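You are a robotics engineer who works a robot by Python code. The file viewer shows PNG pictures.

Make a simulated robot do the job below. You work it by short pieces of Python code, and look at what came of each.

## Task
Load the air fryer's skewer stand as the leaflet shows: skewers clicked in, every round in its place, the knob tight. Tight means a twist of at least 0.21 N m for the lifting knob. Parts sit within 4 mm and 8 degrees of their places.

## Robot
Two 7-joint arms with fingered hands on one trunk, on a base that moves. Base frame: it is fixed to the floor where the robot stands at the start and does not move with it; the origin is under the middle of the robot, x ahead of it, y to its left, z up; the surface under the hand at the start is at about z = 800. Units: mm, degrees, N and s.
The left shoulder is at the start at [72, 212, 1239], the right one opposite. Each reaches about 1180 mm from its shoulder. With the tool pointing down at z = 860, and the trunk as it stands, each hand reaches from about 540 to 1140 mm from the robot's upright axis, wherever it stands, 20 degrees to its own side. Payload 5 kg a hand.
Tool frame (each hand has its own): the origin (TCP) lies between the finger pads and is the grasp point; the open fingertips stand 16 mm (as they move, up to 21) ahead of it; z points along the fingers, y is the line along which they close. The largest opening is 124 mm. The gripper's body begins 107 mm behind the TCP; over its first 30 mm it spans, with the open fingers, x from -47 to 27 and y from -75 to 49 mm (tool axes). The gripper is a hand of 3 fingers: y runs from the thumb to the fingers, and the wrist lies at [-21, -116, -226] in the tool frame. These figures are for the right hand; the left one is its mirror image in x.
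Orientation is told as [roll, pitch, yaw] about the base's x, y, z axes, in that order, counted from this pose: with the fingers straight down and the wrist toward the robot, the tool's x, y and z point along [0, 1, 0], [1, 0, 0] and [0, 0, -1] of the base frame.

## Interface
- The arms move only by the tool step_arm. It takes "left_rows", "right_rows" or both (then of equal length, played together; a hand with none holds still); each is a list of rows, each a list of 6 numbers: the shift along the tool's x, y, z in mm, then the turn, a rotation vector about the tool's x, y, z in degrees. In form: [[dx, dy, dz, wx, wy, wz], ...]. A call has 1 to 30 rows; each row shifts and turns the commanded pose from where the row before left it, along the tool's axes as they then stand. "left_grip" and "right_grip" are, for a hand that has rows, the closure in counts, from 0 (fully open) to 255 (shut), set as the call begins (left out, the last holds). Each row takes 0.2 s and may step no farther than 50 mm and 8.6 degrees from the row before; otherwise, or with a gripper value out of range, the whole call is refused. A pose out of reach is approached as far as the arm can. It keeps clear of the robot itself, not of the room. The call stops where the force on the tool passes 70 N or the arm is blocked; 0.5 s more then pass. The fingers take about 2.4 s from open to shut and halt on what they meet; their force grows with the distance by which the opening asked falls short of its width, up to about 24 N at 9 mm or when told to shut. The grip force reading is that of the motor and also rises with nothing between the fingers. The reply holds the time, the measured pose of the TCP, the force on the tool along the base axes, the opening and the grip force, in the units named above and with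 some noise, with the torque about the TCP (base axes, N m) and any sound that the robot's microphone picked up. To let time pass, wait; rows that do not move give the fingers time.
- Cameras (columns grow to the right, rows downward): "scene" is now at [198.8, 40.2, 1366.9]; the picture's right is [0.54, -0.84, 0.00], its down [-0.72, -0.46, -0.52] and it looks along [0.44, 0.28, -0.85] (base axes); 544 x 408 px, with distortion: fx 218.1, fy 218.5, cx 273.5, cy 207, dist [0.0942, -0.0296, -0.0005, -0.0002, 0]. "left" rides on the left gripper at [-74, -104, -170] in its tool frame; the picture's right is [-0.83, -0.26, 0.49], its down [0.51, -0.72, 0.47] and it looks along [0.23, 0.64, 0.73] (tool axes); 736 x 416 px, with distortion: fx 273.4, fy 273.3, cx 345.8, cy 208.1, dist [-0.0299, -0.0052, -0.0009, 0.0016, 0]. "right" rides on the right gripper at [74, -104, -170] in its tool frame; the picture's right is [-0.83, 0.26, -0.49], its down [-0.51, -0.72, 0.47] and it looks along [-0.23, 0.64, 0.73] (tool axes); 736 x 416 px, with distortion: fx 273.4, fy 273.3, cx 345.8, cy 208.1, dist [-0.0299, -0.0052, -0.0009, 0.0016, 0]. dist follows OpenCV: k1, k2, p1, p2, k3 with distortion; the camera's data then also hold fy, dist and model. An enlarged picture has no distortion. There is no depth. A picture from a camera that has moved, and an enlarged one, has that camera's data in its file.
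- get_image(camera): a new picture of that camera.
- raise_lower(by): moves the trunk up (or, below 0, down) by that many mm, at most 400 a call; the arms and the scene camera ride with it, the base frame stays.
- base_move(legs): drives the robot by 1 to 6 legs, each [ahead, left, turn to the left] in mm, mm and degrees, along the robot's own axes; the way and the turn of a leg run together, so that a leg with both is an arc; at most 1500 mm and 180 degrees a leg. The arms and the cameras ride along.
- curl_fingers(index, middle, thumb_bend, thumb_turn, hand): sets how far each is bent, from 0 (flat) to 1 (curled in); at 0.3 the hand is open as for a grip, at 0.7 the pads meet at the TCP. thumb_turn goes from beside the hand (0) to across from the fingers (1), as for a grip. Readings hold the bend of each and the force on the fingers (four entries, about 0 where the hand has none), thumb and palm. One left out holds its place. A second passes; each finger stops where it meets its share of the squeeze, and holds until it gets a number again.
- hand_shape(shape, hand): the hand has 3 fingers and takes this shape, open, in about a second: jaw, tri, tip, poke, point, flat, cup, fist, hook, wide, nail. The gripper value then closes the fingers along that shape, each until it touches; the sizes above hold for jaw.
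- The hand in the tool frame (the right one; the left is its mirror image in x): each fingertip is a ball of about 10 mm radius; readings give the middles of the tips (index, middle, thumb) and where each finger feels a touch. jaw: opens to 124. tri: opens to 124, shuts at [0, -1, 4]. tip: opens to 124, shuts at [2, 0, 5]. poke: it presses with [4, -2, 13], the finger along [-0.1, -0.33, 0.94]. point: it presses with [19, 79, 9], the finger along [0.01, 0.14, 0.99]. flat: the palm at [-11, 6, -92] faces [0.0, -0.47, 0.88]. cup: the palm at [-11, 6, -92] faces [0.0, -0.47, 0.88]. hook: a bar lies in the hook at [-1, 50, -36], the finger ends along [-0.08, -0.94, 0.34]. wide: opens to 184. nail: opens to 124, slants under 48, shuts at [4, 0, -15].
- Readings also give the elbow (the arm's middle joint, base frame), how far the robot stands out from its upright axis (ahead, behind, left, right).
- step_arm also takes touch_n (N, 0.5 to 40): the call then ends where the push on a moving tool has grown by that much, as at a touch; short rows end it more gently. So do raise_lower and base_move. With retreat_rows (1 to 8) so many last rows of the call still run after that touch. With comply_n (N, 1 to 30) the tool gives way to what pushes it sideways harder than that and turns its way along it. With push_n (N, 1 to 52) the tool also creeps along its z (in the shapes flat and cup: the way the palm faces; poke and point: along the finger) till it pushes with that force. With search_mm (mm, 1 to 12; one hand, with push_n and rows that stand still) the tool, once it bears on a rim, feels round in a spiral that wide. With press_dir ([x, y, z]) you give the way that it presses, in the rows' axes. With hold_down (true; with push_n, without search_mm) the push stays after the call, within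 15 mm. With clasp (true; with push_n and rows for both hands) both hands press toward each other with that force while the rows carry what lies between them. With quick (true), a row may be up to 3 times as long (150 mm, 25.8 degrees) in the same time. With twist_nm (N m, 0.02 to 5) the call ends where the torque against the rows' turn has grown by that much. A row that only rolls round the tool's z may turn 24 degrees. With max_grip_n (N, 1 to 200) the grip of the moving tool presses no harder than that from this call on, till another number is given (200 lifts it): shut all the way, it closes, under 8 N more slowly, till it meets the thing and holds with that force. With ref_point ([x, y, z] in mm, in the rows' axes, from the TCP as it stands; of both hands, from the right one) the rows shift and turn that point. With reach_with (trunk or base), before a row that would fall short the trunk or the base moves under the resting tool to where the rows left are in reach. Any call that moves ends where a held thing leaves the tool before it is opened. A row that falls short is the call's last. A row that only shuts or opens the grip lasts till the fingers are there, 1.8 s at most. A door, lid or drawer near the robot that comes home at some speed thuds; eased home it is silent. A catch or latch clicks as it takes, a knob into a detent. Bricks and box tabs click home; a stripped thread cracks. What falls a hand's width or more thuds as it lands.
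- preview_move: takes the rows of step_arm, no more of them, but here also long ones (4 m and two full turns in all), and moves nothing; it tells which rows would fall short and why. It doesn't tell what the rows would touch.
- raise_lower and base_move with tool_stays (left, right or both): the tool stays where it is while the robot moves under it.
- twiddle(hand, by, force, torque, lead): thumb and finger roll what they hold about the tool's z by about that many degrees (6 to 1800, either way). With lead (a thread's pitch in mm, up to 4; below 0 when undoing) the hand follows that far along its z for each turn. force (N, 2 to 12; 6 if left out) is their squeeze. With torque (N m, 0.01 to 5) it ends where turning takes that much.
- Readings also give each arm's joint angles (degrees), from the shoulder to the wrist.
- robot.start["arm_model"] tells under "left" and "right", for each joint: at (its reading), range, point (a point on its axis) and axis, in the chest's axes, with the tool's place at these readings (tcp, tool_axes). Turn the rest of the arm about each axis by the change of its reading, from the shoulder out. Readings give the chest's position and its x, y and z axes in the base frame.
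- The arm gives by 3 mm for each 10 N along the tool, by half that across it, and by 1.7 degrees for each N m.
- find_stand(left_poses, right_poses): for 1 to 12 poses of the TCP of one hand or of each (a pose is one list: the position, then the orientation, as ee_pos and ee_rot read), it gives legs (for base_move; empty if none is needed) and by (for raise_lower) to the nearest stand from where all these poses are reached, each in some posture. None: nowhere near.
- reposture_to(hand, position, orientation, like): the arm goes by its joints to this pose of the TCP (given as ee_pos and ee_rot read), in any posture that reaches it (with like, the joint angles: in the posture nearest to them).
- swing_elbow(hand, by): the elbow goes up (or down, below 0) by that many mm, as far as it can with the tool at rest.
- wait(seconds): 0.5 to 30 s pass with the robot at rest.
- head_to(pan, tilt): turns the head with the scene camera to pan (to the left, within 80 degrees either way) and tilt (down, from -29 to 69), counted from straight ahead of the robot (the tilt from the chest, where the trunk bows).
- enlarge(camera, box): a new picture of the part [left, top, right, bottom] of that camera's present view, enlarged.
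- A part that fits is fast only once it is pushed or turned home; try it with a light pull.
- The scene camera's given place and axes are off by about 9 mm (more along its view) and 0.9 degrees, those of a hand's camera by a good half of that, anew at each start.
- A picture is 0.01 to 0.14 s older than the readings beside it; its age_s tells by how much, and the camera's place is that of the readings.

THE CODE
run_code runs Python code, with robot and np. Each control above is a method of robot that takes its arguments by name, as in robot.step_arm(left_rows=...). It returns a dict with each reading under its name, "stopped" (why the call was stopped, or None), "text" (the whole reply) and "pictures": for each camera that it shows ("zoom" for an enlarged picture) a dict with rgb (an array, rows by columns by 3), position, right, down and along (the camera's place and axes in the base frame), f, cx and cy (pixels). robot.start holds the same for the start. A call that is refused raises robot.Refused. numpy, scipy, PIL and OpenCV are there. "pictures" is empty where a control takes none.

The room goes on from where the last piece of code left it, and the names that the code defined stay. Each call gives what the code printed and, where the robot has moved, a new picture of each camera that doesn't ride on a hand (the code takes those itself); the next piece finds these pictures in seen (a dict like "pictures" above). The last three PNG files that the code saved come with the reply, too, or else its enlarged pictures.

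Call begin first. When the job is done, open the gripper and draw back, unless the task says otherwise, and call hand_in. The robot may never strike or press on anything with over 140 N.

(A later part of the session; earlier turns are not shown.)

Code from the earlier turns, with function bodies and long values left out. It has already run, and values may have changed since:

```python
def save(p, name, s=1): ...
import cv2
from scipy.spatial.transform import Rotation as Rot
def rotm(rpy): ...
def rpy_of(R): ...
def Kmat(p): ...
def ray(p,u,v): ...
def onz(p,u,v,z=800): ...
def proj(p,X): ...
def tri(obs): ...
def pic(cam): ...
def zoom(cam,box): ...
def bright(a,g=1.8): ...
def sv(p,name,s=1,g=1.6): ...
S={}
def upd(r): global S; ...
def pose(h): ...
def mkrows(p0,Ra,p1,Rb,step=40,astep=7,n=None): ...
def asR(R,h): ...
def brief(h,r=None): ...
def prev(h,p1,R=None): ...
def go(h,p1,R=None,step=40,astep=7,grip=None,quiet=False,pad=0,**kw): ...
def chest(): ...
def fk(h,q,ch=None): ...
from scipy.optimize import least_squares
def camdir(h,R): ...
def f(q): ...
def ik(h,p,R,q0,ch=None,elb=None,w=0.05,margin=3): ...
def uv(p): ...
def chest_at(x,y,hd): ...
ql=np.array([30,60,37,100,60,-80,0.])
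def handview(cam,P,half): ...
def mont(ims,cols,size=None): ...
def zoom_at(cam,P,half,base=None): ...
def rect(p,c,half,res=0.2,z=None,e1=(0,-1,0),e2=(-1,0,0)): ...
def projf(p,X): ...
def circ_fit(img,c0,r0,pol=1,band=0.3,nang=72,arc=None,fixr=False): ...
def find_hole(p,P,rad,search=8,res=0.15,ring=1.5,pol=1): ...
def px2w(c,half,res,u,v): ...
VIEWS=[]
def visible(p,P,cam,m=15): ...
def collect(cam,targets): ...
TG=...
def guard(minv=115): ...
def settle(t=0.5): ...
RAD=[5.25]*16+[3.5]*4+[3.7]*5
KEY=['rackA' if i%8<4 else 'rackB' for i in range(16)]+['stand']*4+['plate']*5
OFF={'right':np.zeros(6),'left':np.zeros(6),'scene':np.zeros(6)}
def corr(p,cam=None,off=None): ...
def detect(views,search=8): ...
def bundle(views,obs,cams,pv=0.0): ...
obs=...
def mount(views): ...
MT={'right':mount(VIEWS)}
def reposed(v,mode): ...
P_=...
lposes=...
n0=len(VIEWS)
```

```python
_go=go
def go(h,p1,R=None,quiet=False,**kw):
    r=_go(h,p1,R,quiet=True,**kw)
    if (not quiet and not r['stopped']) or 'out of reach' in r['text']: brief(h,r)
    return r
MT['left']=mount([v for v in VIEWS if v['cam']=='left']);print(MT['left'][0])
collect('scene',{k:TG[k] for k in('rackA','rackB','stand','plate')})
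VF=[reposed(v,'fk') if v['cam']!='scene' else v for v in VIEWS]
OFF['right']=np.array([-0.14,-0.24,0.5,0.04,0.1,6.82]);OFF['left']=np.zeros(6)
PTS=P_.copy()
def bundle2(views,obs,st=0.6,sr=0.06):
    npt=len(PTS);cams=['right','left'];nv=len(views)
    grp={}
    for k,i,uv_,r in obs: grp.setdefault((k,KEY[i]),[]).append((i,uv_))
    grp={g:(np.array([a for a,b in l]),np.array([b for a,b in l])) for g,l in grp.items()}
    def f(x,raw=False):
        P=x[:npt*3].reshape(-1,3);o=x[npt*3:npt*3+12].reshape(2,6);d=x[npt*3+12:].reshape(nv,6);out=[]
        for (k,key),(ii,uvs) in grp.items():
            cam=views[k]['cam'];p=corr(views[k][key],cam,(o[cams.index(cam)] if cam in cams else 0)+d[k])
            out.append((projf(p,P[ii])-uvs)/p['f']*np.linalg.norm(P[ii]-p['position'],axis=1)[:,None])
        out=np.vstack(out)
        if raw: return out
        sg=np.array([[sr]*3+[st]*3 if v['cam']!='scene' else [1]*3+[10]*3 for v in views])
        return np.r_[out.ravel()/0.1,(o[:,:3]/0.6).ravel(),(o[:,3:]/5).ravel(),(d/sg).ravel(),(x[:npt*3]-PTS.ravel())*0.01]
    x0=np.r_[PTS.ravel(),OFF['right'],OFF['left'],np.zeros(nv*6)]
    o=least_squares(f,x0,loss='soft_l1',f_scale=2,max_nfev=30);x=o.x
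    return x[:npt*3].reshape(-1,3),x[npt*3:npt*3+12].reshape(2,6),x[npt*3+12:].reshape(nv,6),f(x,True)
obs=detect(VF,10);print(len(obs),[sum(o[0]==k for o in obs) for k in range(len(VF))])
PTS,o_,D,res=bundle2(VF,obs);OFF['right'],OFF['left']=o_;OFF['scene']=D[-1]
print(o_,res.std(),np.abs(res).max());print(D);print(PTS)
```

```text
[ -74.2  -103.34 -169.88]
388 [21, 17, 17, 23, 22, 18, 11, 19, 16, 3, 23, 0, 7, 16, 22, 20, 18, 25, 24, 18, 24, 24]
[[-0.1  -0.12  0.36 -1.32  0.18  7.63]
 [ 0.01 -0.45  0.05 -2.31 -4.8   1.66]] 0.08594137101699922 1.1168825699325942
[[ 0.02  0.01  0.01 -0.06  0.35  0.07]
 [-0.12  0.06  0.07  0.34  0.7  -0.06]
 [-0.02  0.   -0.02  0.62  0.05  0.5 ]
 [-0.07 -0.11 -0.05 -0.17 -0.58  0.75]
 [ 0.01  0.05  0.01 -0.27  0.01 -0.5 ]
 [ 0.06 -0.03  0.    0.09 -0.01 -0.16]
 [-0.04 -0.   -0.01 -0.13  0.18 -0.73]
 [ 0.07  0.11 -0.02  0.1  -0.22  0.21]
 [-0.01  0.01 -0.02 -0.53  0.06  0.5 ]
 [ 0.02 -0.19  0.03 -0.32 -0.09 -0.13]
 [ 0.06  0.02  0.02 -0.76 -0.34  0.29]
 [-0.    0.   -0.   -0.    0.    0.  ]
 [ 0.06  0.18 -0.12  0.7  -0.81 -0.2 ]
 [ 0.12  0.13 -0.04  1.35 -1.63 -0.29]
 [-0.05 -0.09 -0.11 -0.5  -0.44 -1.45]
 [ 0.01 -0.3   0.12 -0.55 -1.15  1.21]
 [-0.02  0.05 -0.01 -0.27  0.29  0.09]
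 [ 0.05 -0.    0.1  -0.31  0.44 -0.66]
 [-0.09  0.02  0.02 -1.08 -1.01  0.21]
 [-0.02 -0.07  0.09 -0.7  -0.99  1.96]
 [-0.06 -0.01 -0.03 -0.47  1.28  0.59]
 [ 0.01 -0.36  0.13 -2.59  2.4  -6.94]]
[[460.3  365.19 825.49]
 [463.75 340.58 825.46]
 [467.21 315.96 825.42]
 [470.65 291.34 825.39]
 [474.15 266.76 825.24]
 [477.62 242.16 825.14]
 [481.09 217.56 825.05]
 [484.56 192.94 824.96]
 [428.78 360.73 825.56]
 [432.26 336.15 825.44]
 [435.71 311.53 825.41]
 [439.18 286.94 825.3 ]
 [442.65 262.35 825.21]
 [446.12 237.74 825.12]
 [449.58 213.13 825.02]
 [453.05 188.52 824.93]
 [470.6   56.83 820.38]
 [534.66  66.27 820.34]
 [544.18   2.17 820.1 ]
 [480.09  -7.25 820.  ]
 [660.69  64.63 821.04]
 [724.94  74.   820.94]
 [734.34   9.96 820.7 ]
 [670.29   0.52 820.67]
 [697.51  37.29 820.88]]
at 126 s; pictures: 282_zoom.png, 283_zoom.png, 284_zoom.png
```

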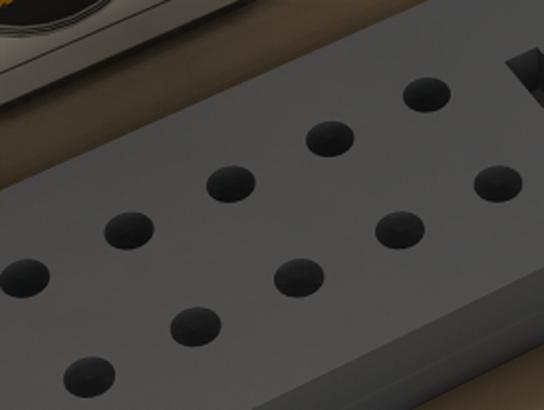

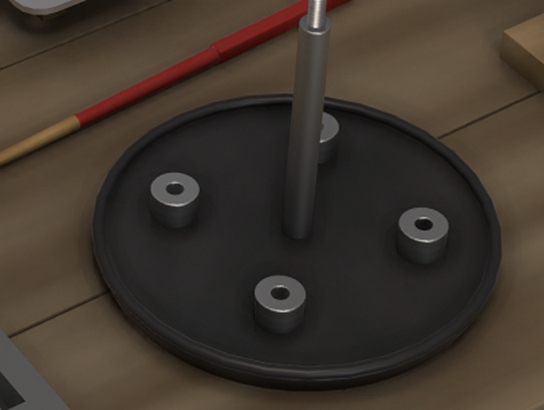

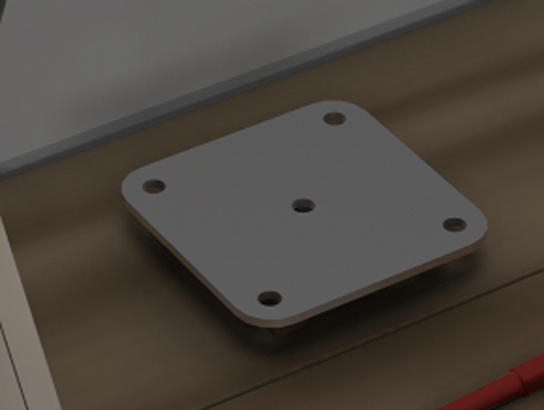

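```python
def bundle3(views,obs,st=0.7,sr=0.08):
    npt=len(PTS);cams=['right','left'];nv=len(views)
    grp={}
    for k,i,uv_,r in obs: grp.setdefault((k,KEY[i]),[]).append((i,uv_))
    grp={g:(np.array([a for a,b in l]),np.array([b for a,b in l])) for g,l in grp.items()}
    def f(x,raw=False):
        P=x[:npt*3].reshape(-1,3);o=x[npt*3:npt*3+12].reshape(2,6);d=x[npt*3+12:].reshape(nv,6);out=[]
        for (k,key),(ii,uvs) in grp.items():
            cam=views[k]['cam'];p=corr(views[k][key],cam,(o[cams.index(cam)] if cam in cams else 0)+d[k])
            out.append((projf(p,P[ii])-uvs)/p['f']*np.linalg.norm(P[ii]-p['position'],axis=1)[:,None])
        out=np.vstack(out)
        if raw: return out
        sg=np.array([[sr]*3+[st]*3 if v['cam']!='scene' else [1]*3+[10]*3 for v in views])
        lev=np.r_[P[:16,2]-P[:16,2].mean(),P[16:20,2]-P[16:20,2].mean(),P[20:,2]-P[20:,2].mean(),np.linalg.norm(P[0]-P[7])-175,np.linalg.norm(P[8]-P[15])-175]/0.03
        return np.r_[out.ravel()/0.1,(o[:,:3]/0.6).ravel(),(o[:,3:]/5).ravel(),(d/sg).ravel(),lev]
    x0=np.r_[PTS.ravel(),OFF['right'],OFF['left'],D.ravel()]
    o=least_squares(f,x0,loss='soft_l1',f_scale=2,max_nfev=30);x=o.x
    return x[:npt*3].reshape(-1,3),x[npt*3:npt*3+12].reshape(2,6),x[npt*3+12:].reshape(nv,6),f(x,True)
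obs=detect(VF,4);print(len(obs))
PTS,o_,D,res=bundle3(VF,obs);OFF['right'],OFF['left']=o_;OFF['scene']=D[-1]
print(o_,res.std(),D[:-1].std(0),D[-1]);print(PTS[[0,7,8,15]],PTS[16:],np.linalg.norm(PTS[16]-PTS[17]),np.linalg.norm(PTS[0]-PTS[8]))
USE=list(range(25))
def fkpose(h): 
    p,R,_=fk(h,S[h+'_joint angles']);return p,R
class Look:
    """pictures of one camera at rest, with its pose refined from the map"""
    def __init__(s,cam,refine=True,keys=('rackA','rackB','stand','plate'),verbose=False):
        s.cam=cam;s.raw=pic(cam);s.off=OFF[cam].copy();s.n=0
        if cam!='scene':
            p,R=fkpose(cam);t,Rm=MT[cam];s.pos=p+R@t;s.Rc=R@Rm
        else: s.pos=s.raw['position'];s.Rc=np.stack([s.raw['right'],s.raw['down'],s.raw['along']],1)
        s.full=s.fix(s.raw)
        if refine: s.refine(keys,verbose)
    def base(s,p):
        q={k:v for k,v in p.items() if k!='raw'};q['position']=s.pos;q['right'],q['down'],q['along']=s.Rc.T;return q
    def fix(s,p): return corr(s.base(p),s.cam,s.off)
    def at(s,P,half): return s.fix(zoom_at(s.cam,P,half,s.full))
    def refine(s,keys,verbose=False):
        ob=[]
        for key in keys:
            ii=[i for i in USE if KEY[i]==key and visible(s.full,PTS[i],s.cam,8)]
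            if not ii: continue
            z=s.at(PTS[ii],14)
            for i in ii:
                try: X,r,q,w=find_hole(z,PTS[i],RAD[i],4)
                except Exception: continue
                if q>0.8 and abs(r-RAD[i])<0.6 and w>0.6: ob.append((z,i,projf(z,X[None])[0]))
        s.n=len(ob);s.ids=[o[1] for o in ob]
        if not ob: 
            print(s.cam,'no landmarks');return
        o0=OFF[s.cam];sg=np.array([0.1]*3+[0.8]*3) if s.cam!='scene' else np.array([0.15]*3+[1.0]*3)
        def f(d,raw=False):
            out=[]
            for z,i,uv_ in ob:
                p=corr(z,s.cam,o0+d);out.append((projf(p,PTS[i][None])[0]-uv_)/p['f']*np.linalg.norm(PTS[i]-p['position']))
            if raw: return np.array(out)
            return np.r_[np.ravel(out)/0.1,d/sg]
        o=least_squares(f,np.zeros(6),loss='soft_l1',f_scale=2);s.off=o0+o.x;s.rms=f(o.x,True).std();s.d=o.x
        s.full=s.fix(s.raw)
        if verbose or s.rms>0.25: print(s.cam,'landmarks',s.n,'rms %.2f'%s.rms,'d',o.x)
    def tool(s):
        t,Rm=MT[s.cam];o=OFF[s.cam];Rc=np.stack([s.full['right'],s.full['down'],s.full['along']],1)
        Rn=Rc@Rot.from_rotvec(o[:3],degrees=True).as_matrix().T;pn=s.full['position']-Rn@o[3:]
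        R=Rn@Rm.T;return pn-R@t,R
settle()
Ls=Look('scene',verbose=True);Ll=Look('left',verbose=True);Lr=Look('right',verbose=True)
SK=[[520,-150,815],[520,-150,930]]
zs=Ls.at(SK,55);zl=Ll.at(SK,45);zr=Lr.at(SK,50)
sv(zs,'a.png',2);sv(zl,'b.png',2);sv(zr,'c.png',2)
```

```text
380
[[-0.13  0.03  0.3  -1.7  -1.12  4.98]
 [ 0.12 -0.33 -0.05 -5.41 -4.11 -0.23]] 0.02729760452498965 [0.04 0.05 0.04 0.36 0.46 0.44] [ -0.1    0.16  -0.29 -10.02  -0.19 -12.88]
[[460.34 366.93 825.56]
 [484.59 193.61 825.56]
 [428.65 362.49 825.56]
 [452.89 189.18 825.56]] [[470.37  56.73 821.47]
 [534.78  66.18 821.47]
 [544.22   1.8  821.47]
 [479.81  -7.66 821.47]
 [661.37  64.46 822.39]
 [725.77  73.89 822.39]
 [735.22   9.53 822.38]
 [670.82   0.09 822.38]
 [698.31  36.98 822.39]] 65.09624310127984 32.0003662196012
scene landmarks 24 rms 0.02 d [-0.04  0.03 -0.02 -0.36 -0.45 -0.2 ]
left landmarks 24 rms 0.02 d [ 0.01 -0.01 -0.04  0.41  1.5  -0.15]
right landmarks 16 rms 0.03 d [-0.04  0.03 -0.02 -1.36  0.13 -0.9 ]
at 126 s; pictures: scene, a.png, b.png, c.png
```

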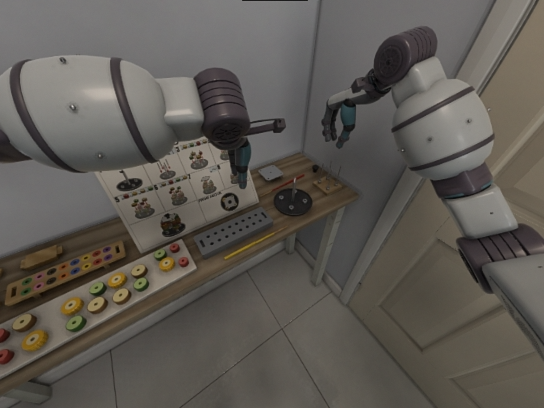

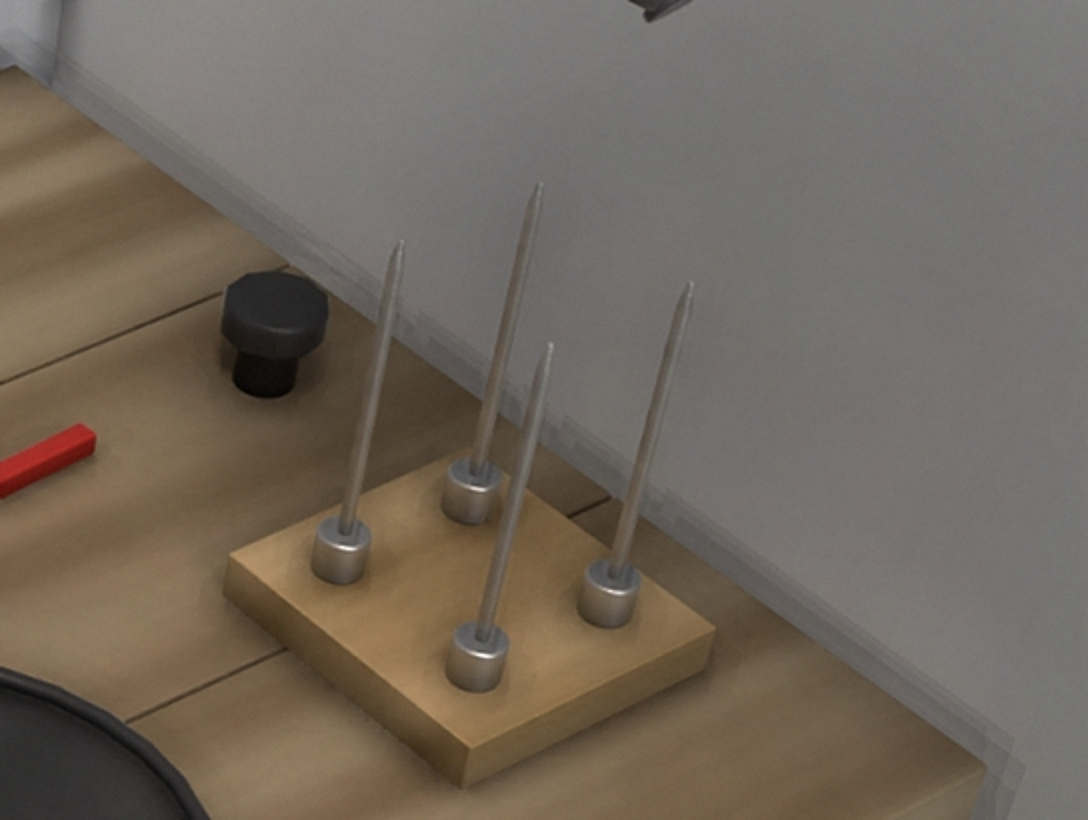

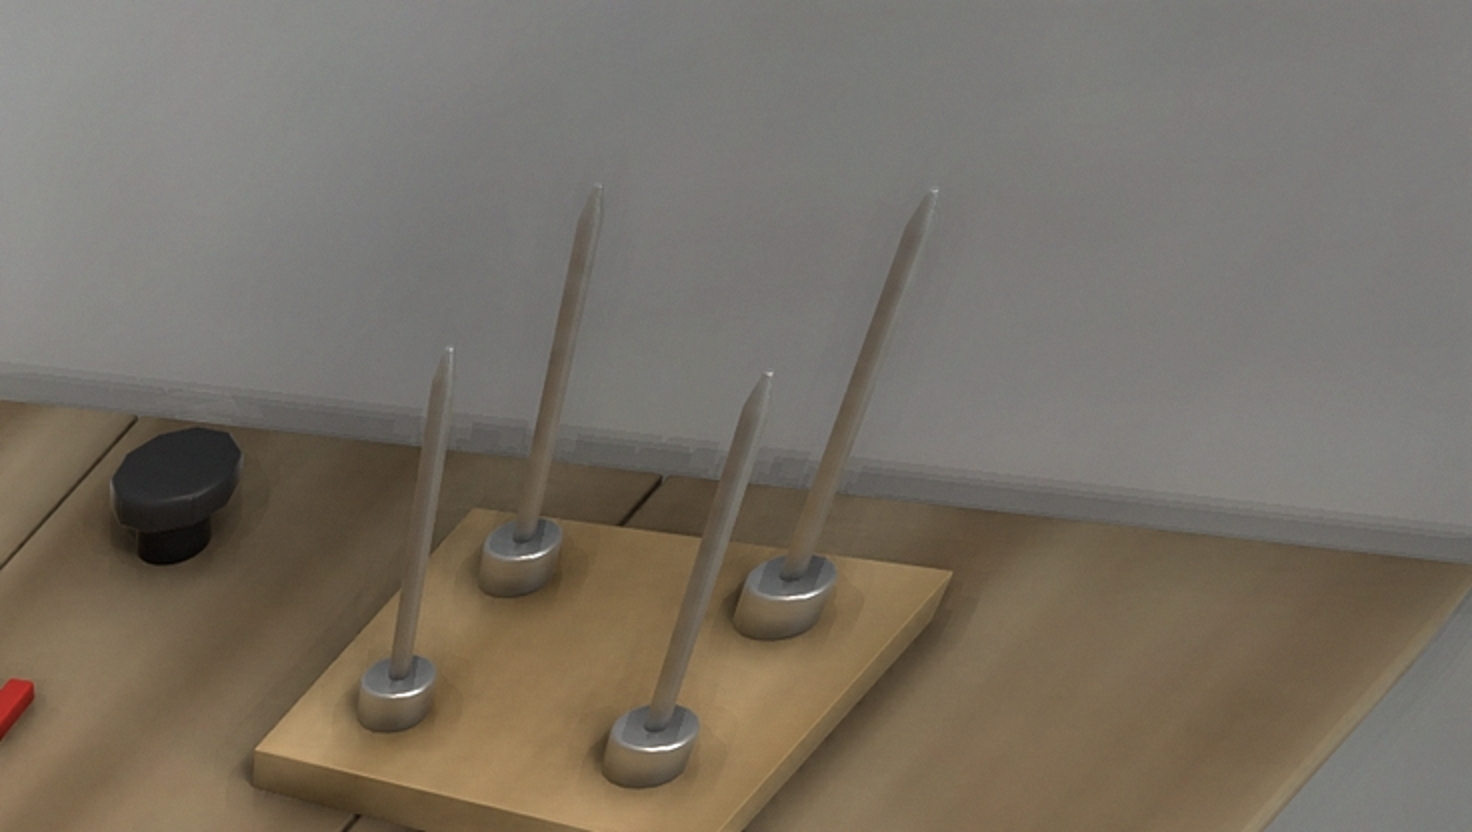

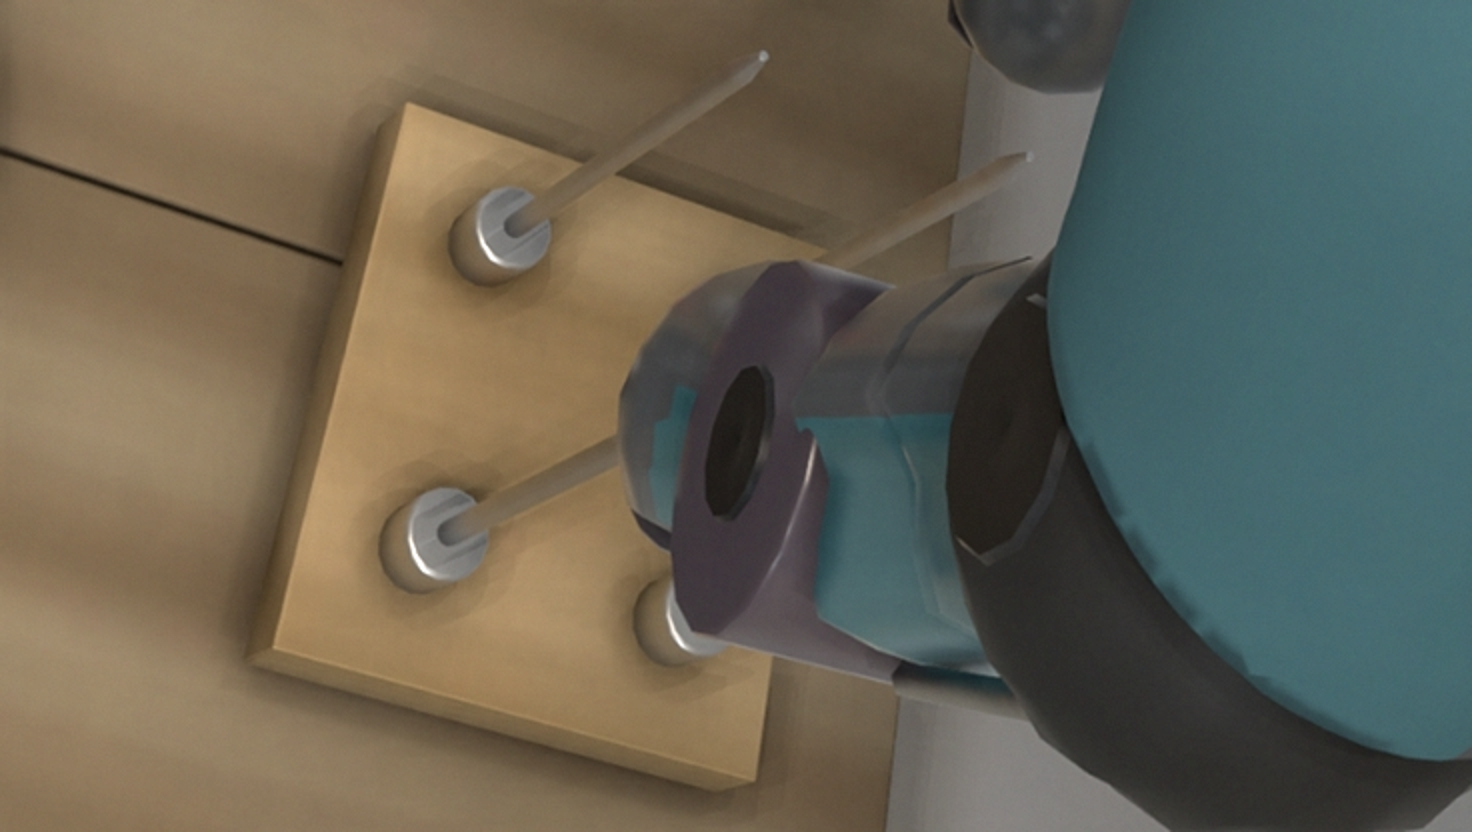

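```python
def T2(obs,s=2): return tri([(p,(u+.5)/s-.5,(v+.5)/s-.5) for p,u,v in obs])
for n,o in dict(
 tipBL=[(zs,402,241),(zl,450,348),(zr,764,57)],tipBR=[(zs,540,184),(zl,599,185),(zr,1029,156)],
 tipFL=[(zs,550,344),(zl,770,373)],tipFR=[(zs,690,283),(zl,935,189)],
 colBL=[(zs,344,531),(zl,399,674),(zr,514,228)],colBR=[(zs,476,471),(zl,524,537)],colFL=[(zs,482,638),(zl,656,724),(zr,447,534)],colFR=[(zs,615,576),(zl,792,575)],
 blkBLtop=[(zs,230,555),(zl,256,749),(zr,408,103)],blkBLbot=[(zs,223,594),(zl,253,783)],blkFLtop=[(zs,468,747),(zr,272,650)],blkFLbot=[(zs,462,787),(zr,247,660)],blkFRtop=[(zs,714,629),(zl,951,573),(zr,754,780)],
 knobtop=[(zs,276,302),(zl,178,463)],tablecorner=[(zs,986,768),(zl,1472,565)]).items():
    X,e=T2(o);print(n,X,np.round(e,2),uv(X))
CEN=PTS[16:20].mean(0);print(CEN)
def sideview(p,P,half,res=0.2):
    d=np.array(P,float)-p['position'];d[2]=0;d/=np.linalg.norm(d);e1=np.array([d[1],-d[0],0])
    return rect(p,P,half,res,e1=e1,e2=(0,0,-1)),e1
c=[CEN[0],CEN[1],880];zp=Ls.at([[CEN[0],CEN[1],800],[CEN[0],CEN[1],950]],15);zq=Ll.at([[CEN[0],CEN[1],800],[CEN[0],CEN[1],950]],15)
sv(mont([sideview(zp,c,(40,85))[0],sideview(zq,c,(40,85))[0]],2),'a.png',g=2)
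```

```text
tipBL [ 555.18 -123.61  911.78] [0.08 0.08 0.02] [137.21 103.44 111.78]
tipBR [ 561.62 -167.93  911.92] [0.15 0.16 0.13] [138.2   58.67 111.92]
tipFL [ 504.77 -129.58  912.86] [0.02 0.02] [ 86.45 103.66 112.86]
tipFR [ 511.53 -174.24  912.73] [0.13 0.13] [ 87.72  58.51 112.73]
colBL [ 555.05 -123.32  825.01] [0.19 0.21 0.18] [137.12 103.74  25.01]
colBR [ 561.54 -167.94  825.23] [0.05 0.05] [138.12  58.67  25.23]
colFL [ 505.44 -130.52  825.11] [0.27 0.44 0.2 ] [ 87.   102.64  25.11]
colFR [ 512.71 -176.37  823.64] [0.13 0.13] [88.62 56.25 23.64]
blkBLtop [ 571.99 -101.71  812.28] [0.19 0.19 0.15] [156.57 123.13  12.28]
blkBLbot [ 573.3  -102.97  797.97] [0.32 0.32] [157.7  121.72  -2.03]
blkFLtop [ 482.95 -113.89  813.15] [0.46 0.46] [ 66.7  121.89  13.15]
blkFLbot [ 483.44 -114.76  799.44] [0.07 0.07] [ 67.08 120.96  -0.56]
blkFRtop [ 495.57 -197.32  812.03] [0.22 0.12 0.11] [69.06 37.54 12.03]
knobtop [ 647.14 -162.3   825.98] [0.61 0.61] [223.77  53.83  25.98]
tablecorner [ 438.23 -241.6   795.4 ] [0.36 0.36] [ 6.75  0.58 -4.6 ]
[507.29  29.26 821.47]
at 126 s; pictures: a.png
```

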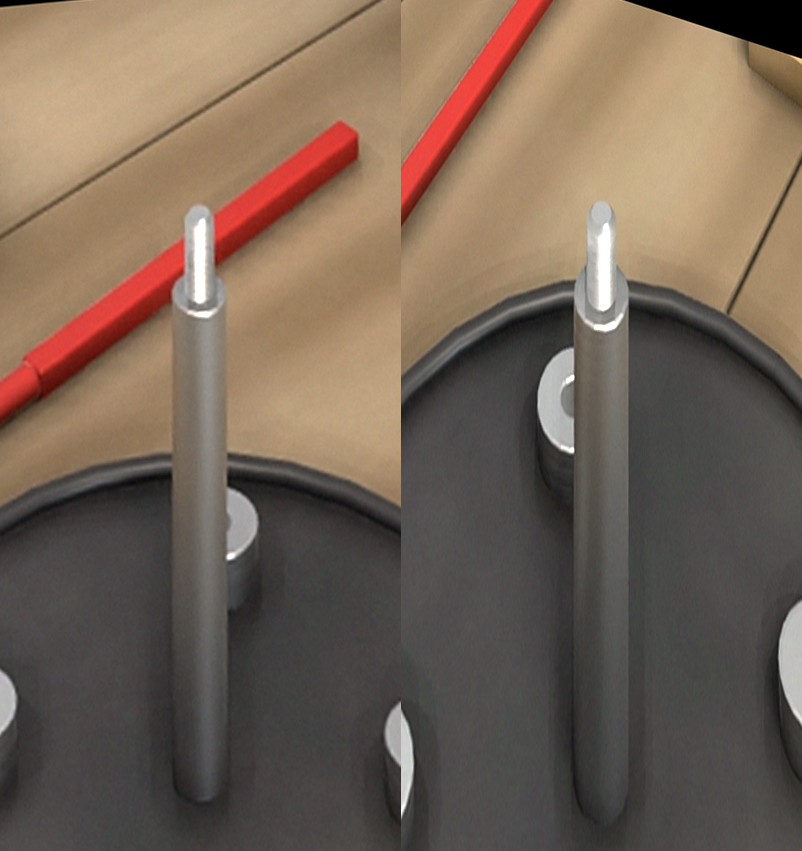

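```python
def grip(h,g,n=2,**kw):
    r=upd(robot.step_arm(**{h+'_rows':[[0]*6]*n,h+'_grip':int(g)},**kw)); return r
def hb(h): print('  w',S[h+'_grip_width'],'ff',S[h+'_finger_force'],'tips',S[h+'_fingertips'],'forces',S[h+'_finger forces'],{k:S['last'][k] for k in S['last'] if k.startswith(h) and 'touch' in k})
go('right',[470,-60,1020],[0,0,0]);guard()
ims=[]
for sh in ('tri','jaw'):
    upd(robot.hand_shape(shape=sh,hand='right'))
    for g in (150,190,225):
        grip('right',g);settle();print(sh,g,end='');hb('right')
        if g>150:
            L=Look('left',refine=False);z=L.at(pose('right')[0]+[0,0,45],75) if visible(L.full,pose('right')[0],'left') else None
            Lc=Look('scene',refine=False);ims.append(Lc.at(pose('right')[0]+[0,0,45],75)['rgb'])
sv(mont(ims,2),'a.png')
```

```text
right t 127.0 pos [470.4, -61.3, 1021.6] rot [0.0, -0.2, 0.1] F [-0.5, -1.1, 0.0] T [-0.01, -0.01, -0.02] w 27.8 ff 0.1 elb [0.6, -142.6, 987.1] stop None ["right joints allow a turn about the tool's z of: [150.0, -180.0]"]
tri 150  w 51.0 ff 0.1 tips [[11.7, 34.5, 4.2], [-11.6, 34.4, 4.9], [-0.4, -36.0, 4.0]] forces [0.1, 0.0, 0.1, 0.1, 0.0, 0.1] {}
tri 190  w 31.7 ff 0.2 tips [[11.6, 25.9, 5.0], [-12.3, 25.5, 5.0], [0.4, -27.5, 3.0]] forces [0.0, 0.0, 0.1, 0.0, 0.1, 0.1] {}
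tri 225  w 13.5 ff 0.1 tips [[11.8, 17.3, 4.6], [-12.1, 16.2, 5.6], [-0.2, -17.7, 3.9]] forces [0.0, 0.0, 0.1, 0.0, 0.1, 0.0] {}
jaw 150  w 51.0 ff 0.1 tips [[8.4, 35.3, 5.1], [-16.3, 36.7, 5.8], [0.0, -35.2, 2.6]] forces [0.0, 0.0, 0.1, 0.0, 0.1, 0.1] {}
jaw 190  w 30.1 ff 0.1 tips [[7.8, 24.7, 5.2], [-15.3, 25.9, 4.3], [0.3, -25.2, 3.4]] forces [0.1, 0.0, 0.0, 0.1, 0.0, 0.0] {}
jaw 225  w 15.5 ff 0.1 tips [[7.7, 16.8, 4.4], [-16.6, 16.8, 4.6], [0.6, -17.8, 3.0]] forces [0.1, 0.0, 0.1, 0.1, 0.0, 0.0] {}
at 143 s; pictures: scene, a.png
```

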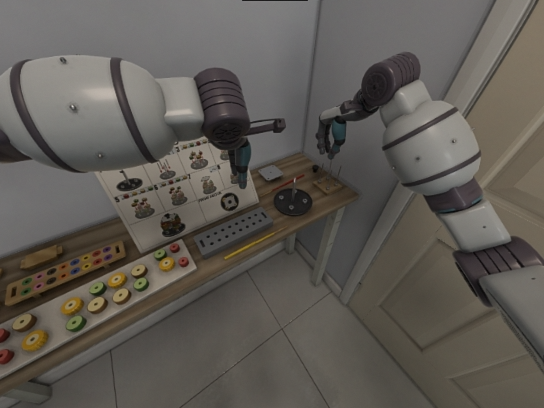

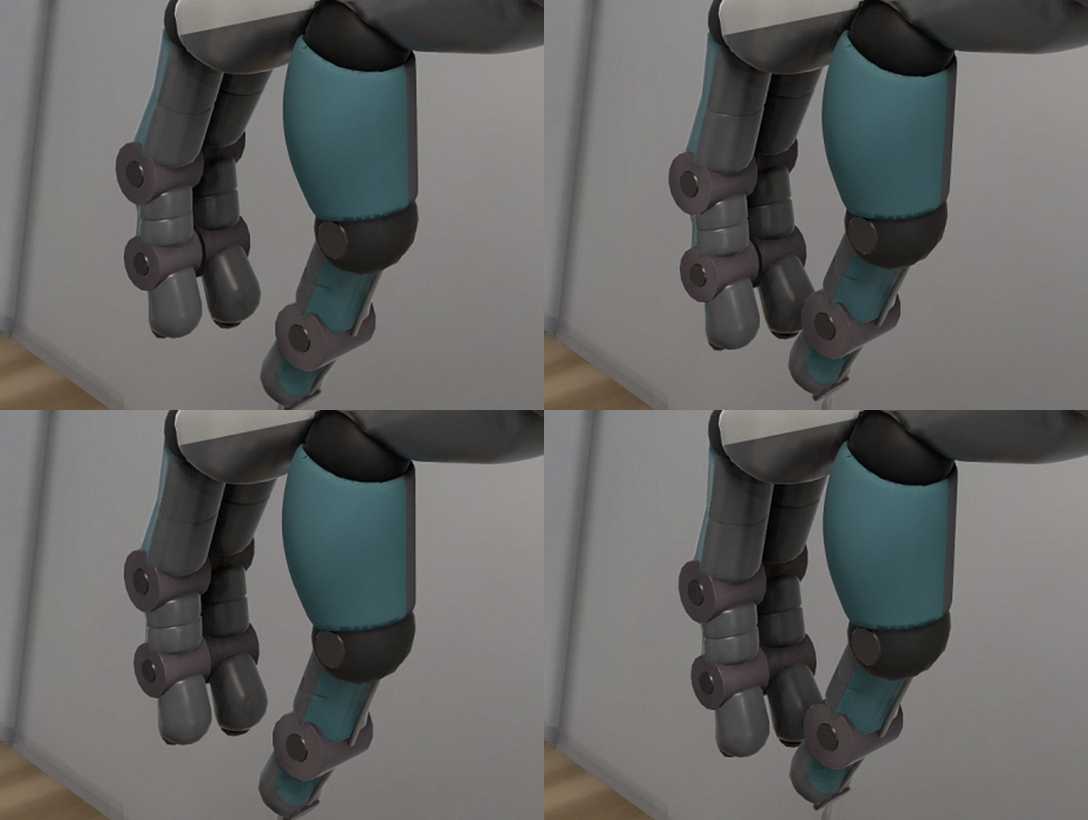

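```python
th=np.radians(8.25);U=np.array([np.cos(th),np.sin(th),0]);V=np.array([-U[1],U[0],0]);C0=np.array([438.2,-241.6,798.5])
def Rz(a): return Rot.from_euler('z',a,degrees=True).as_matrix()
def Rtool(R,rv): return R@Rot.from_rotvec(rv,degrees=True).as_matrix()
upd(robot.hand_shape(shape='tri',hand='right'));grip('right',195)
go('right',[500,-20,1060],[0,0,0]);guard()
Rl_=Rtool(rotm([0,0,-60]),[-30,0,0]);print(rpy_of(Rl_),camdir('left',Rl_))
go('left',[450,330,1050],Rl_);settle()
def grid(im,half,res,step=10,lab=20,sx=1,sy=1,ox=0,oy=0):
    hx,hy=(half,half) if np.isscalar(half) else half
    im=np.ascontiguousarray(im.copy());ov=im.copy()
    for k in range(-300,301,step):
        x=int(round((hx+sx*(k-ox))/res));y=int(round((hy+sy*(k-oy))/res));col=(255,0,0) if k==0 else (255,255,0) if k%50==0 else (0,255,255)
        if 0<=x<im.shape[1]:
            cv2.line(ov,(x,0),(x,im.shape[0]),col,1)
            if k%lab==0: cv2.putText(im,str(k),(x-10,12),0,0.4,(255,255,255),1);cv2.putText(ov,str(k),(x-10,12),0,0.4,(255,255,255),1)
        if 0<=y<im.shape[0]:
            cv2.line(ov,(0,y),(im.shape[1],y),col,1)
            if k%lab==0: cv2.putText(im,str(k),(0,y+4),0,0.4,(255,255,255),1);cv2.putText(ov,str(k),(0,y+4),0,0.4,(255,255,255),1)
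    return cv2.addWeighted(im,0.7,ov,0.3,0)
L=Look('left',verbose=True);sv(L.full,'a.png',1.3);print(L.full['position'])
```

```text
right t 147.9 pos [502.3, -17.8, 1060.9] rot [0.1, 0.1, -0.5] F [-0.8, 0.7, 0.1] T [-0.04, 0.02, 0.0] w 30.7 ff 0.0 elb [57.2, -122.4, 1004.9] stop None ["right joints allow a turn about the tool's z of: [160.0, -180.0]"]
[  0. -30. -60.] [ 0.66 -0.68 -0.31]
left t 150.0 pos [450.7, 328.7, 1050.0] rot [0.2, -30.1, -59.9] F [0.0, 0.1, -0.5] T [-0.04, 0.02, -0.04] w 42.2 ff 0.1 elb [239.6, 939.9, 1285.4] stop None ["left joints allow a turn about the tool's z of: [360.0, -130.0]"]
left landmarks 20 rms 0.04 d [-0.06  0.04 -0.07  0.02  0.35 -1.57]
[ 300.23  443.95 1151.9 ]
at 151 s; pictures: scene, a.png
```

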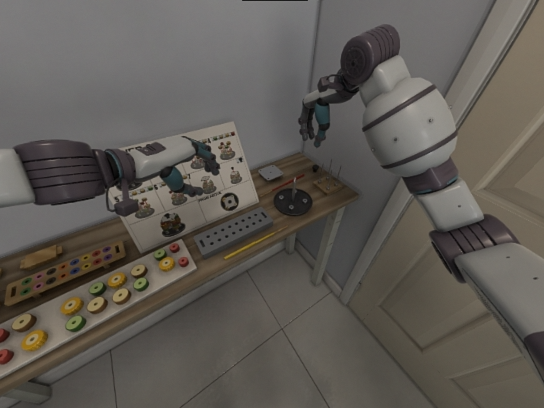

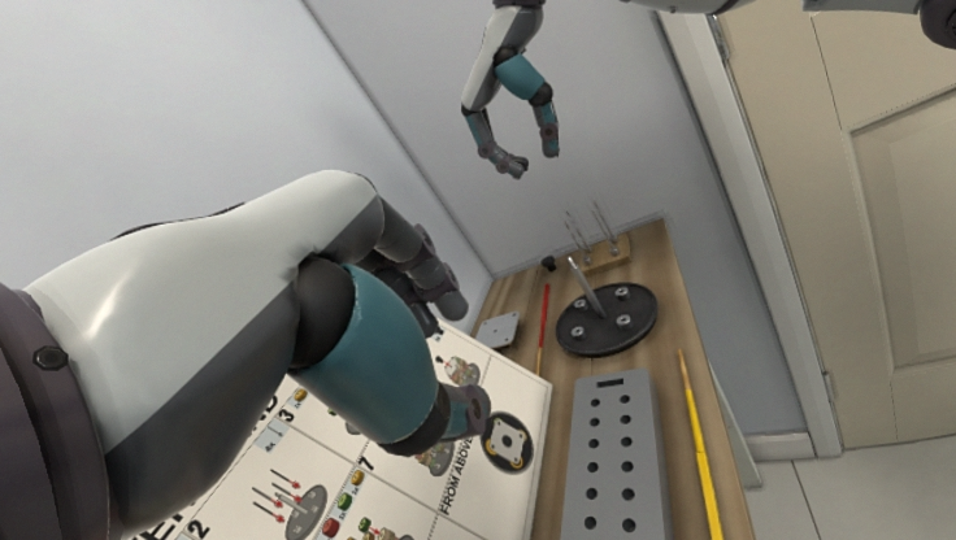

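```python
go('left',[450,330,1070],Rtool(rotm([0,0,-60]),[-42,0,0]));settle()
L=Look('left',verbose=True);cp=L.full['position'];print(cp)
d=cp-pose('right')[0];yx=np.degrees(np.arctan2(d[1],d[0]))-90;print(yx)
go('right',[500,-20,1060],[0,0,yx]);guard();settle()
Lr=Look('right',verbose=True);p,R=Lr.tool();print(p,rpy_of(R),fkpose('right')[0],S['right_ee_pos']);hb('right')
z=L.at([p+R@[0,0,20],p+R@[0,-60,-170]],50)
im=rect(z,p+R@[0,-20,-70],(110,100),0.25,e1=-R[:,1],e2=R[:,2]);sv(grid(bright(im,1.6),(110,100),0.25,sx=-1,ox=-20,oy=-70),'a.png',g=1)
go('right',[470,40,1060],[0,0,yx+85]);guard();settle()
Lr=Look('right',verbose=True);p,R=Lr.tool();print(p,rpy_of(R),fkpose('right')[0],S['right_ee_pos'],R.T@(cp-p))
z=L.at([p+R@[0,0,20],p+R@[0,-60,-270]],50)
im=rect(z,p+R@[0,30,-120],(120,150),0.35,e1=R[:,0],e2=R[:,2]);sv(grid(bright(im,1.6),(120,150),0.35,ox=0,oy=-120),'b.png',g=1)
```

```text
left t 151.4 pos [448.5, 330.6, 1070.4] rot [-0.3, -41.9, -59.7] F [1.4, -0.3, 1.0] T [0.06, -0.01, 0.01] w 42.2 ff 0.0 elb [218.5, 964.0, 1229.3] stop None ["left joints allow a turn about the tool's z of: [290.0, -130.0]"]
left landmarks 14 rms 0.02 d [ 0.07 -0.06  0.07 -1.54  0.54 -0.58]
[ 291.19  461.25 1133.04]
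23.798184176659774
right t 153.1 pos [499.2, -21.7, 1057.5] rot [0.1, 0.1, 24.1] F [-0.1, 0.8, 0.8] T [-0.05, -0.01, -0.01] w 30.7 ff 0.2 elb [52.7, -130.5, 1018.9] stop None ["right joints allow a turn about the tool's z of: [190.0, -160.0]"]
right landmarks 24 rms 0.06 d [-0.01 -0.   -0.02 -0.39 -1.11  0.12]
[ 498.05  -20.62 1059.  ] [-0.02  0.06 24.04] [ 497.69  -21.7  1058.76] [499.0, -22.1, 1057.9]
  w 30.7 ff 0.1 tips [[12.1, 24.2, 5.1], [-11.8, 24.6, 5.1], [-0.2, -24.8, 3.2]] forces [0.1, 0.1, 0.1, 0.0, 0.0, 0.0] {}
right t 156.6 pos [469.3, 42.8, 1060.6] rot [0.1, -0.2, 108.8] F [-0.4, -0.1, 0.6] T [-0.01, 0.02, -0.04] w 30.7 ff 0.1 elb [114.8, -134.5, 1150.1] stop None ["right joints allow a turn about the tool's z of: [250.0, -90.0]"]
right no landmarks
[ 468.34   40.86 1061.32] [  0.17  -0.07 108.73] [ 468.34   40.86 1061.32] [469.3, 42.4, 1061.1] [ 32.95 455.11 -71.03]
at 157 s; pictures: scene, a.png, b.png
```

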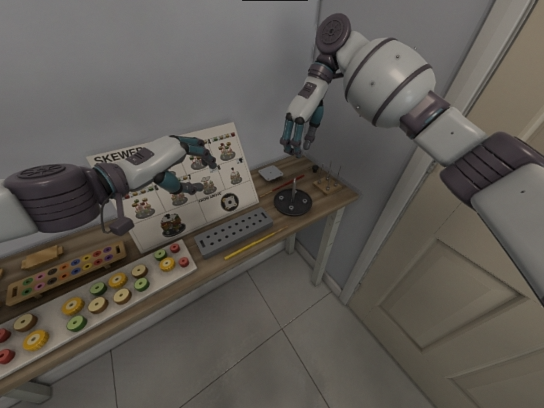

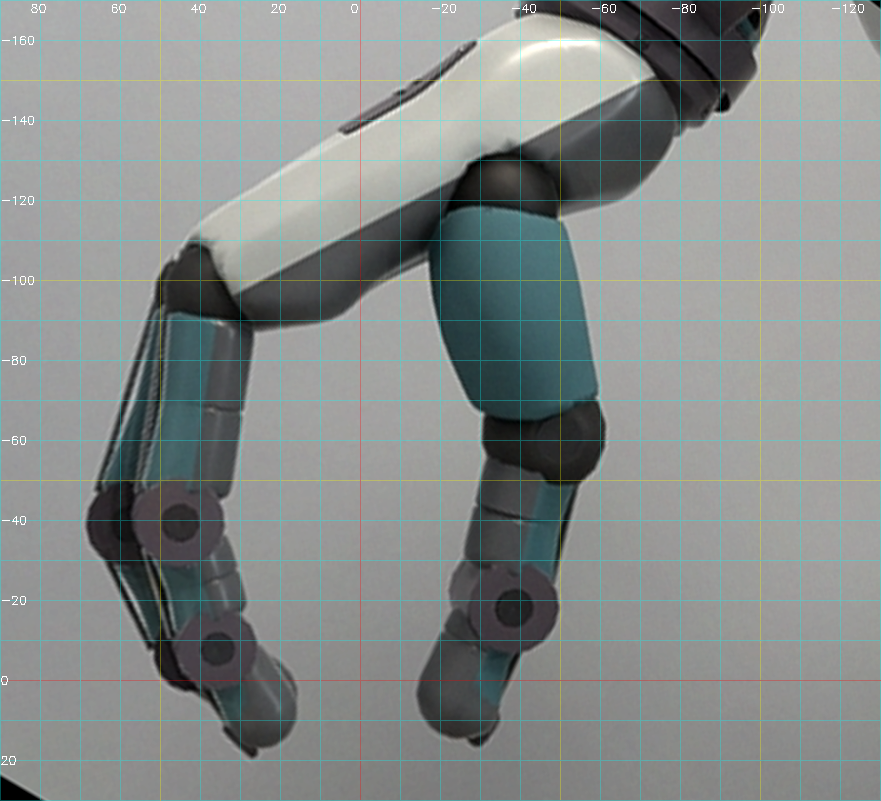

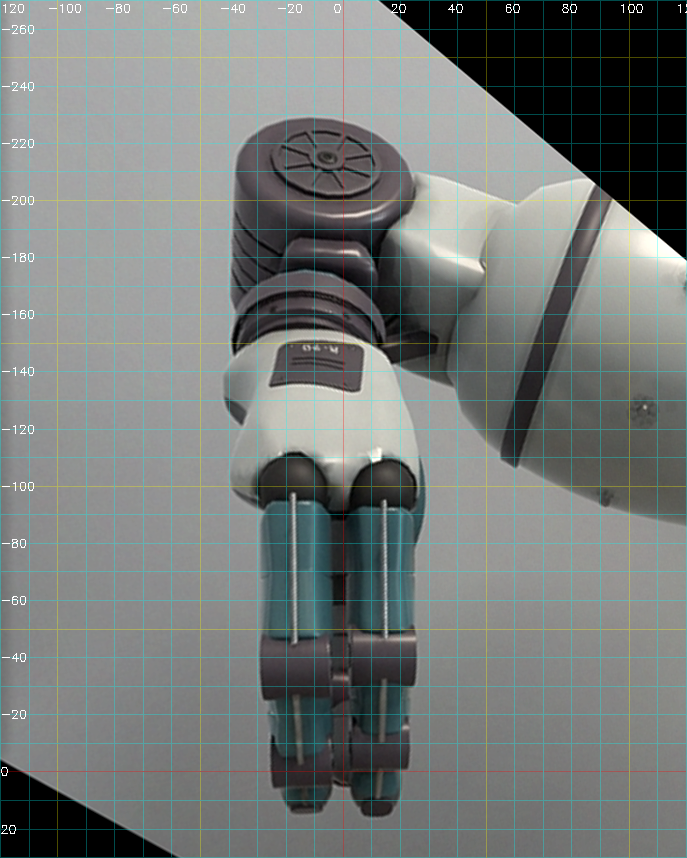

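```python
Ls=Look('scene',verbose=True)
cn=C0+U*385+[0,0,150]
za=Ls.at([cn-[0,0,150],cn+[0,0,100]],40);zb=L.at([cn-[0,0,150],cn+[0,0,100]],40)
sv(mont([za['rgb'],zb['rgb']],2),'a.png')
def rel(h,d,dR=None,step=10,**kw):
    """shift by d (base axes) and turn by dR (base rotation vector, degrees)"""
    p0,Ra=pose(h);Rb=Ra if dR is None else Rot.from_rotvec(dR,degrees=True).as_matrix()@Ra
    return go(h,p0+np.array(d,float),Rb,step=step,**kw)
def true_pose(h,keys=('rackA','rackB','stand','plate')):
    Lk=Look(h,keys=keys);return Lk.tool()+(Lk,)
def servo(h,p1,R1,tol=0.35,atol=0.25,n=4,keys=('rackA','rackB','stand','plate'),verbose=True):
    R1=asR(R1,h)
    for i in range(n+1):
        settle();p,R,Lk=true_pose(h,keys);d=np.array(p1)-p;rv=Rot.from_matrix(R1@R.T).as_rotvec(degrees=True)
        if verbose: print('  servo err',d,rv,'n',Lk.n)
        if (np.abs(d).max()<tol and np.abs(rv).max()<atol) or i==n: break
        rel(h,d,rv,quiet=True)
    return Lk
SKW={'BL':np.array([555.1,-123.5]),'BR':np.array([561.6,-167.9]),'FL':np.array([505.0,-130.0]),'FR':np.array([511.6,-174.4])}
go('right',[520,-60,1000],[0,0,-22]);guard()
R=rotm([0,0,8.25-30]);tg=np.r_[SKW['BL'],945]-R@[0,2,0]
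go('right',tg+[0,0,15],R);guard()
Lr=servo('right',tg,R)
z=Lr.at([np.r_[SKW['BL'],815],np.r_[SKW['BL'],915]],50);sv(z,'b.png',1.5)
```

```text
scene landmarks 24 rms 0.02 d [-0.03  0.04 -0.03 -0.6  -0.44 -0.2 ]
right t 162.0 pos [520.1, -59.5, 1000.2] rot [-0.2, -0.1, -21.8] F [0.7, 0.7, -0.7] T [0.01, 0.0, -0.02] w 30.7 ff 0.0 elb [8.2, -207.3, 1130.5] stop None ["right joints allow a turn about the tool's z of: [140.0, -190.0]"]
elbow swung 95.64687002412178 -> 113.8357397876377
right t 164.1 pos [554.1, -125.8, 960.5] rot [-0.1, 0.0, -21.9] F [-0.7, -1.0, 0.5] T [0.03, 0.01, 0.03] w 30.7 ff 0.1 elb [18.8, -184.2, 1073.7] stop None ["right joints allow a turn about the tool's z of: [140.0, -120.0]"]
numpy/_core/fromnumeric.py:3860: RuntimeWarning: Mean of empty slice.
  return _methods._mean(a, axis=axis, dtype=dtype,
numpy/_core/_methods.py:144: RuntimeWarning: invalid value encountered in scalar divide
  ret = ret.dtype.type(ret / rcount)
  servo err [  0.18   1.88 -14.88] [0.17 0.04 0.04] n 7
  servo err [-0.4  -0.79 -0.36] [0.15 0.02 0.03] n 8
  servo err [ 0.14  0.09 -0.34] [0.19 0.04 0.04] n 8
at 167 s; pictures: scene, a.png, b.png
```

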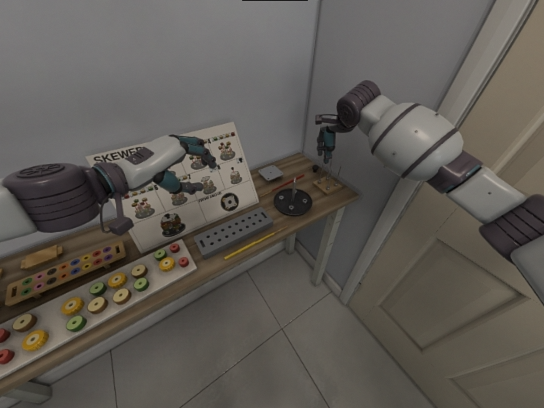

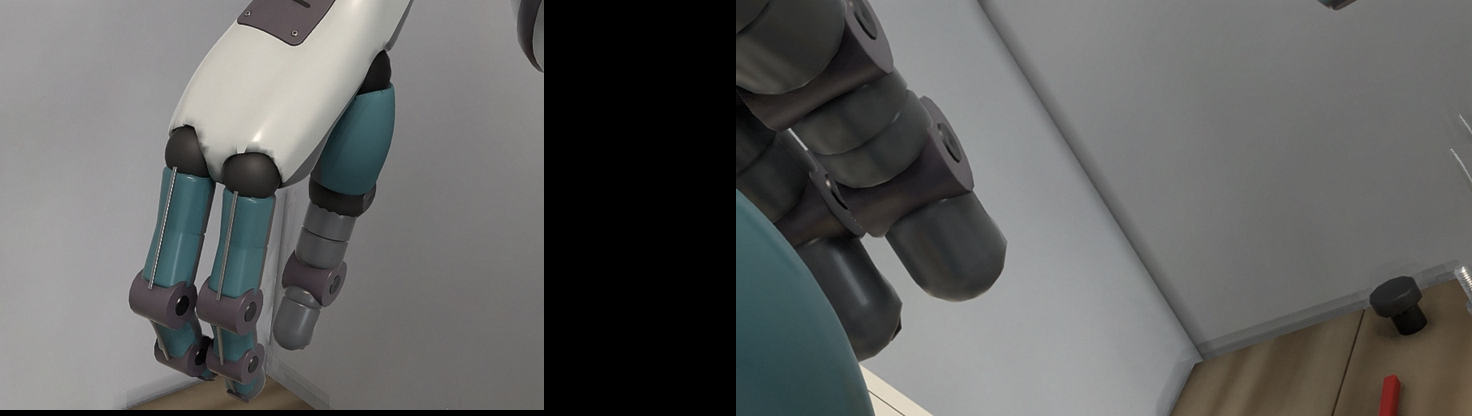

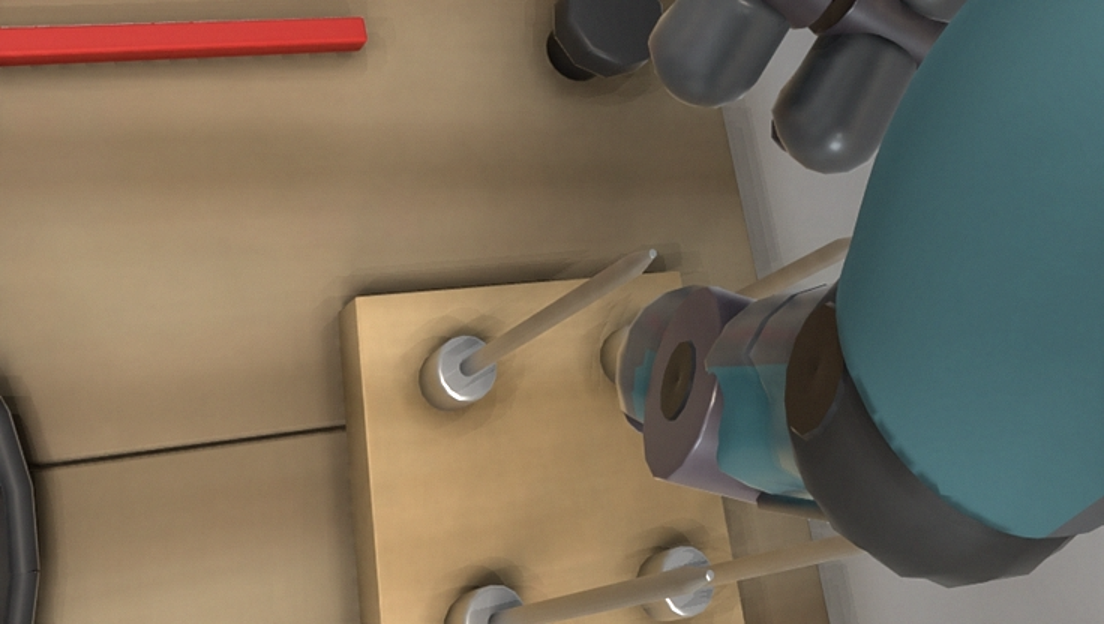

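```python
def line_plane(p,a,b): 
    n=np.cross(ray(p,*a),ray(p,*b));return n/np.linalg.norm(n),p['position']
r=rel('right',[0,0,-65],step=5,touch_n=4)
guard()
Lr=servo('right',np.r_[tg[:2],880],R,n=2)
r=rel('right',[0,0,-42],step=3,touch_n=4)
Lr=servo('right',np.r_[tg[:2],837],R,n=2)
settle();Ll=Look('left',verbose=True);Ls=Look('scene',verbose=True)
B=[np.r_[SKW['BL'],815],np.r_[SKW['BL'],915]]
sv(Ll.at(B,35),'a.png',1.5,2);sv(Ls.at(B,35),'b.png',2,2);sv(Lr.at(B[0]+[0,0,15],50),'c.png',1.5)
```

```text
right t 170.0 pos [554.2, -122.7, 881.0] rot [0.3, 0.0, -21.7] F [0.3, -0.2, 0.1] T [0.02, 0.03, 0.04] w 30.7 ff 0.0 elb [3.7, -173.6, 1035.4] stop None ["right joints allow a turn about the tool's z of: [140.0, -110.0]"]
  servo err [-0.07 -1.73 -0.45] [-0.25  0.2   0.01] n 8
  servo err [ 0.16  0.22 -0.04] [0.23 0.   0.03] n 8
right t 174.9 pos [552.5, -124.5, 836.7] rot [-0.2, 0.0, -21.9] F [-0.7, 0.0, 0.2] T [-0.01, 0.01, 0.0] w 30.7 ff 0.0 elb [0.9, -168.5, 1023.3] stop None ["right joints allow a turn about the tool's z of: [130.0, -110.0]"]
  servo err [1.29 0.67 0.28] [ 0.23 -0.    0.01] n 7
  servo err [0.   0.15 0.21] [0.25 0.01 0.02] n 7
left landmarks 13 rms 0.03 d [-0.04  0.01 -0.05  0.41 -0.18 -1.31]
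scene landmarks 24 rms 0.02 d [-0.04  0.03 -0.02 -0.49 -0.48 -0.28]
at 177 s; pictures: scene, a.png, b.png, c.png
```

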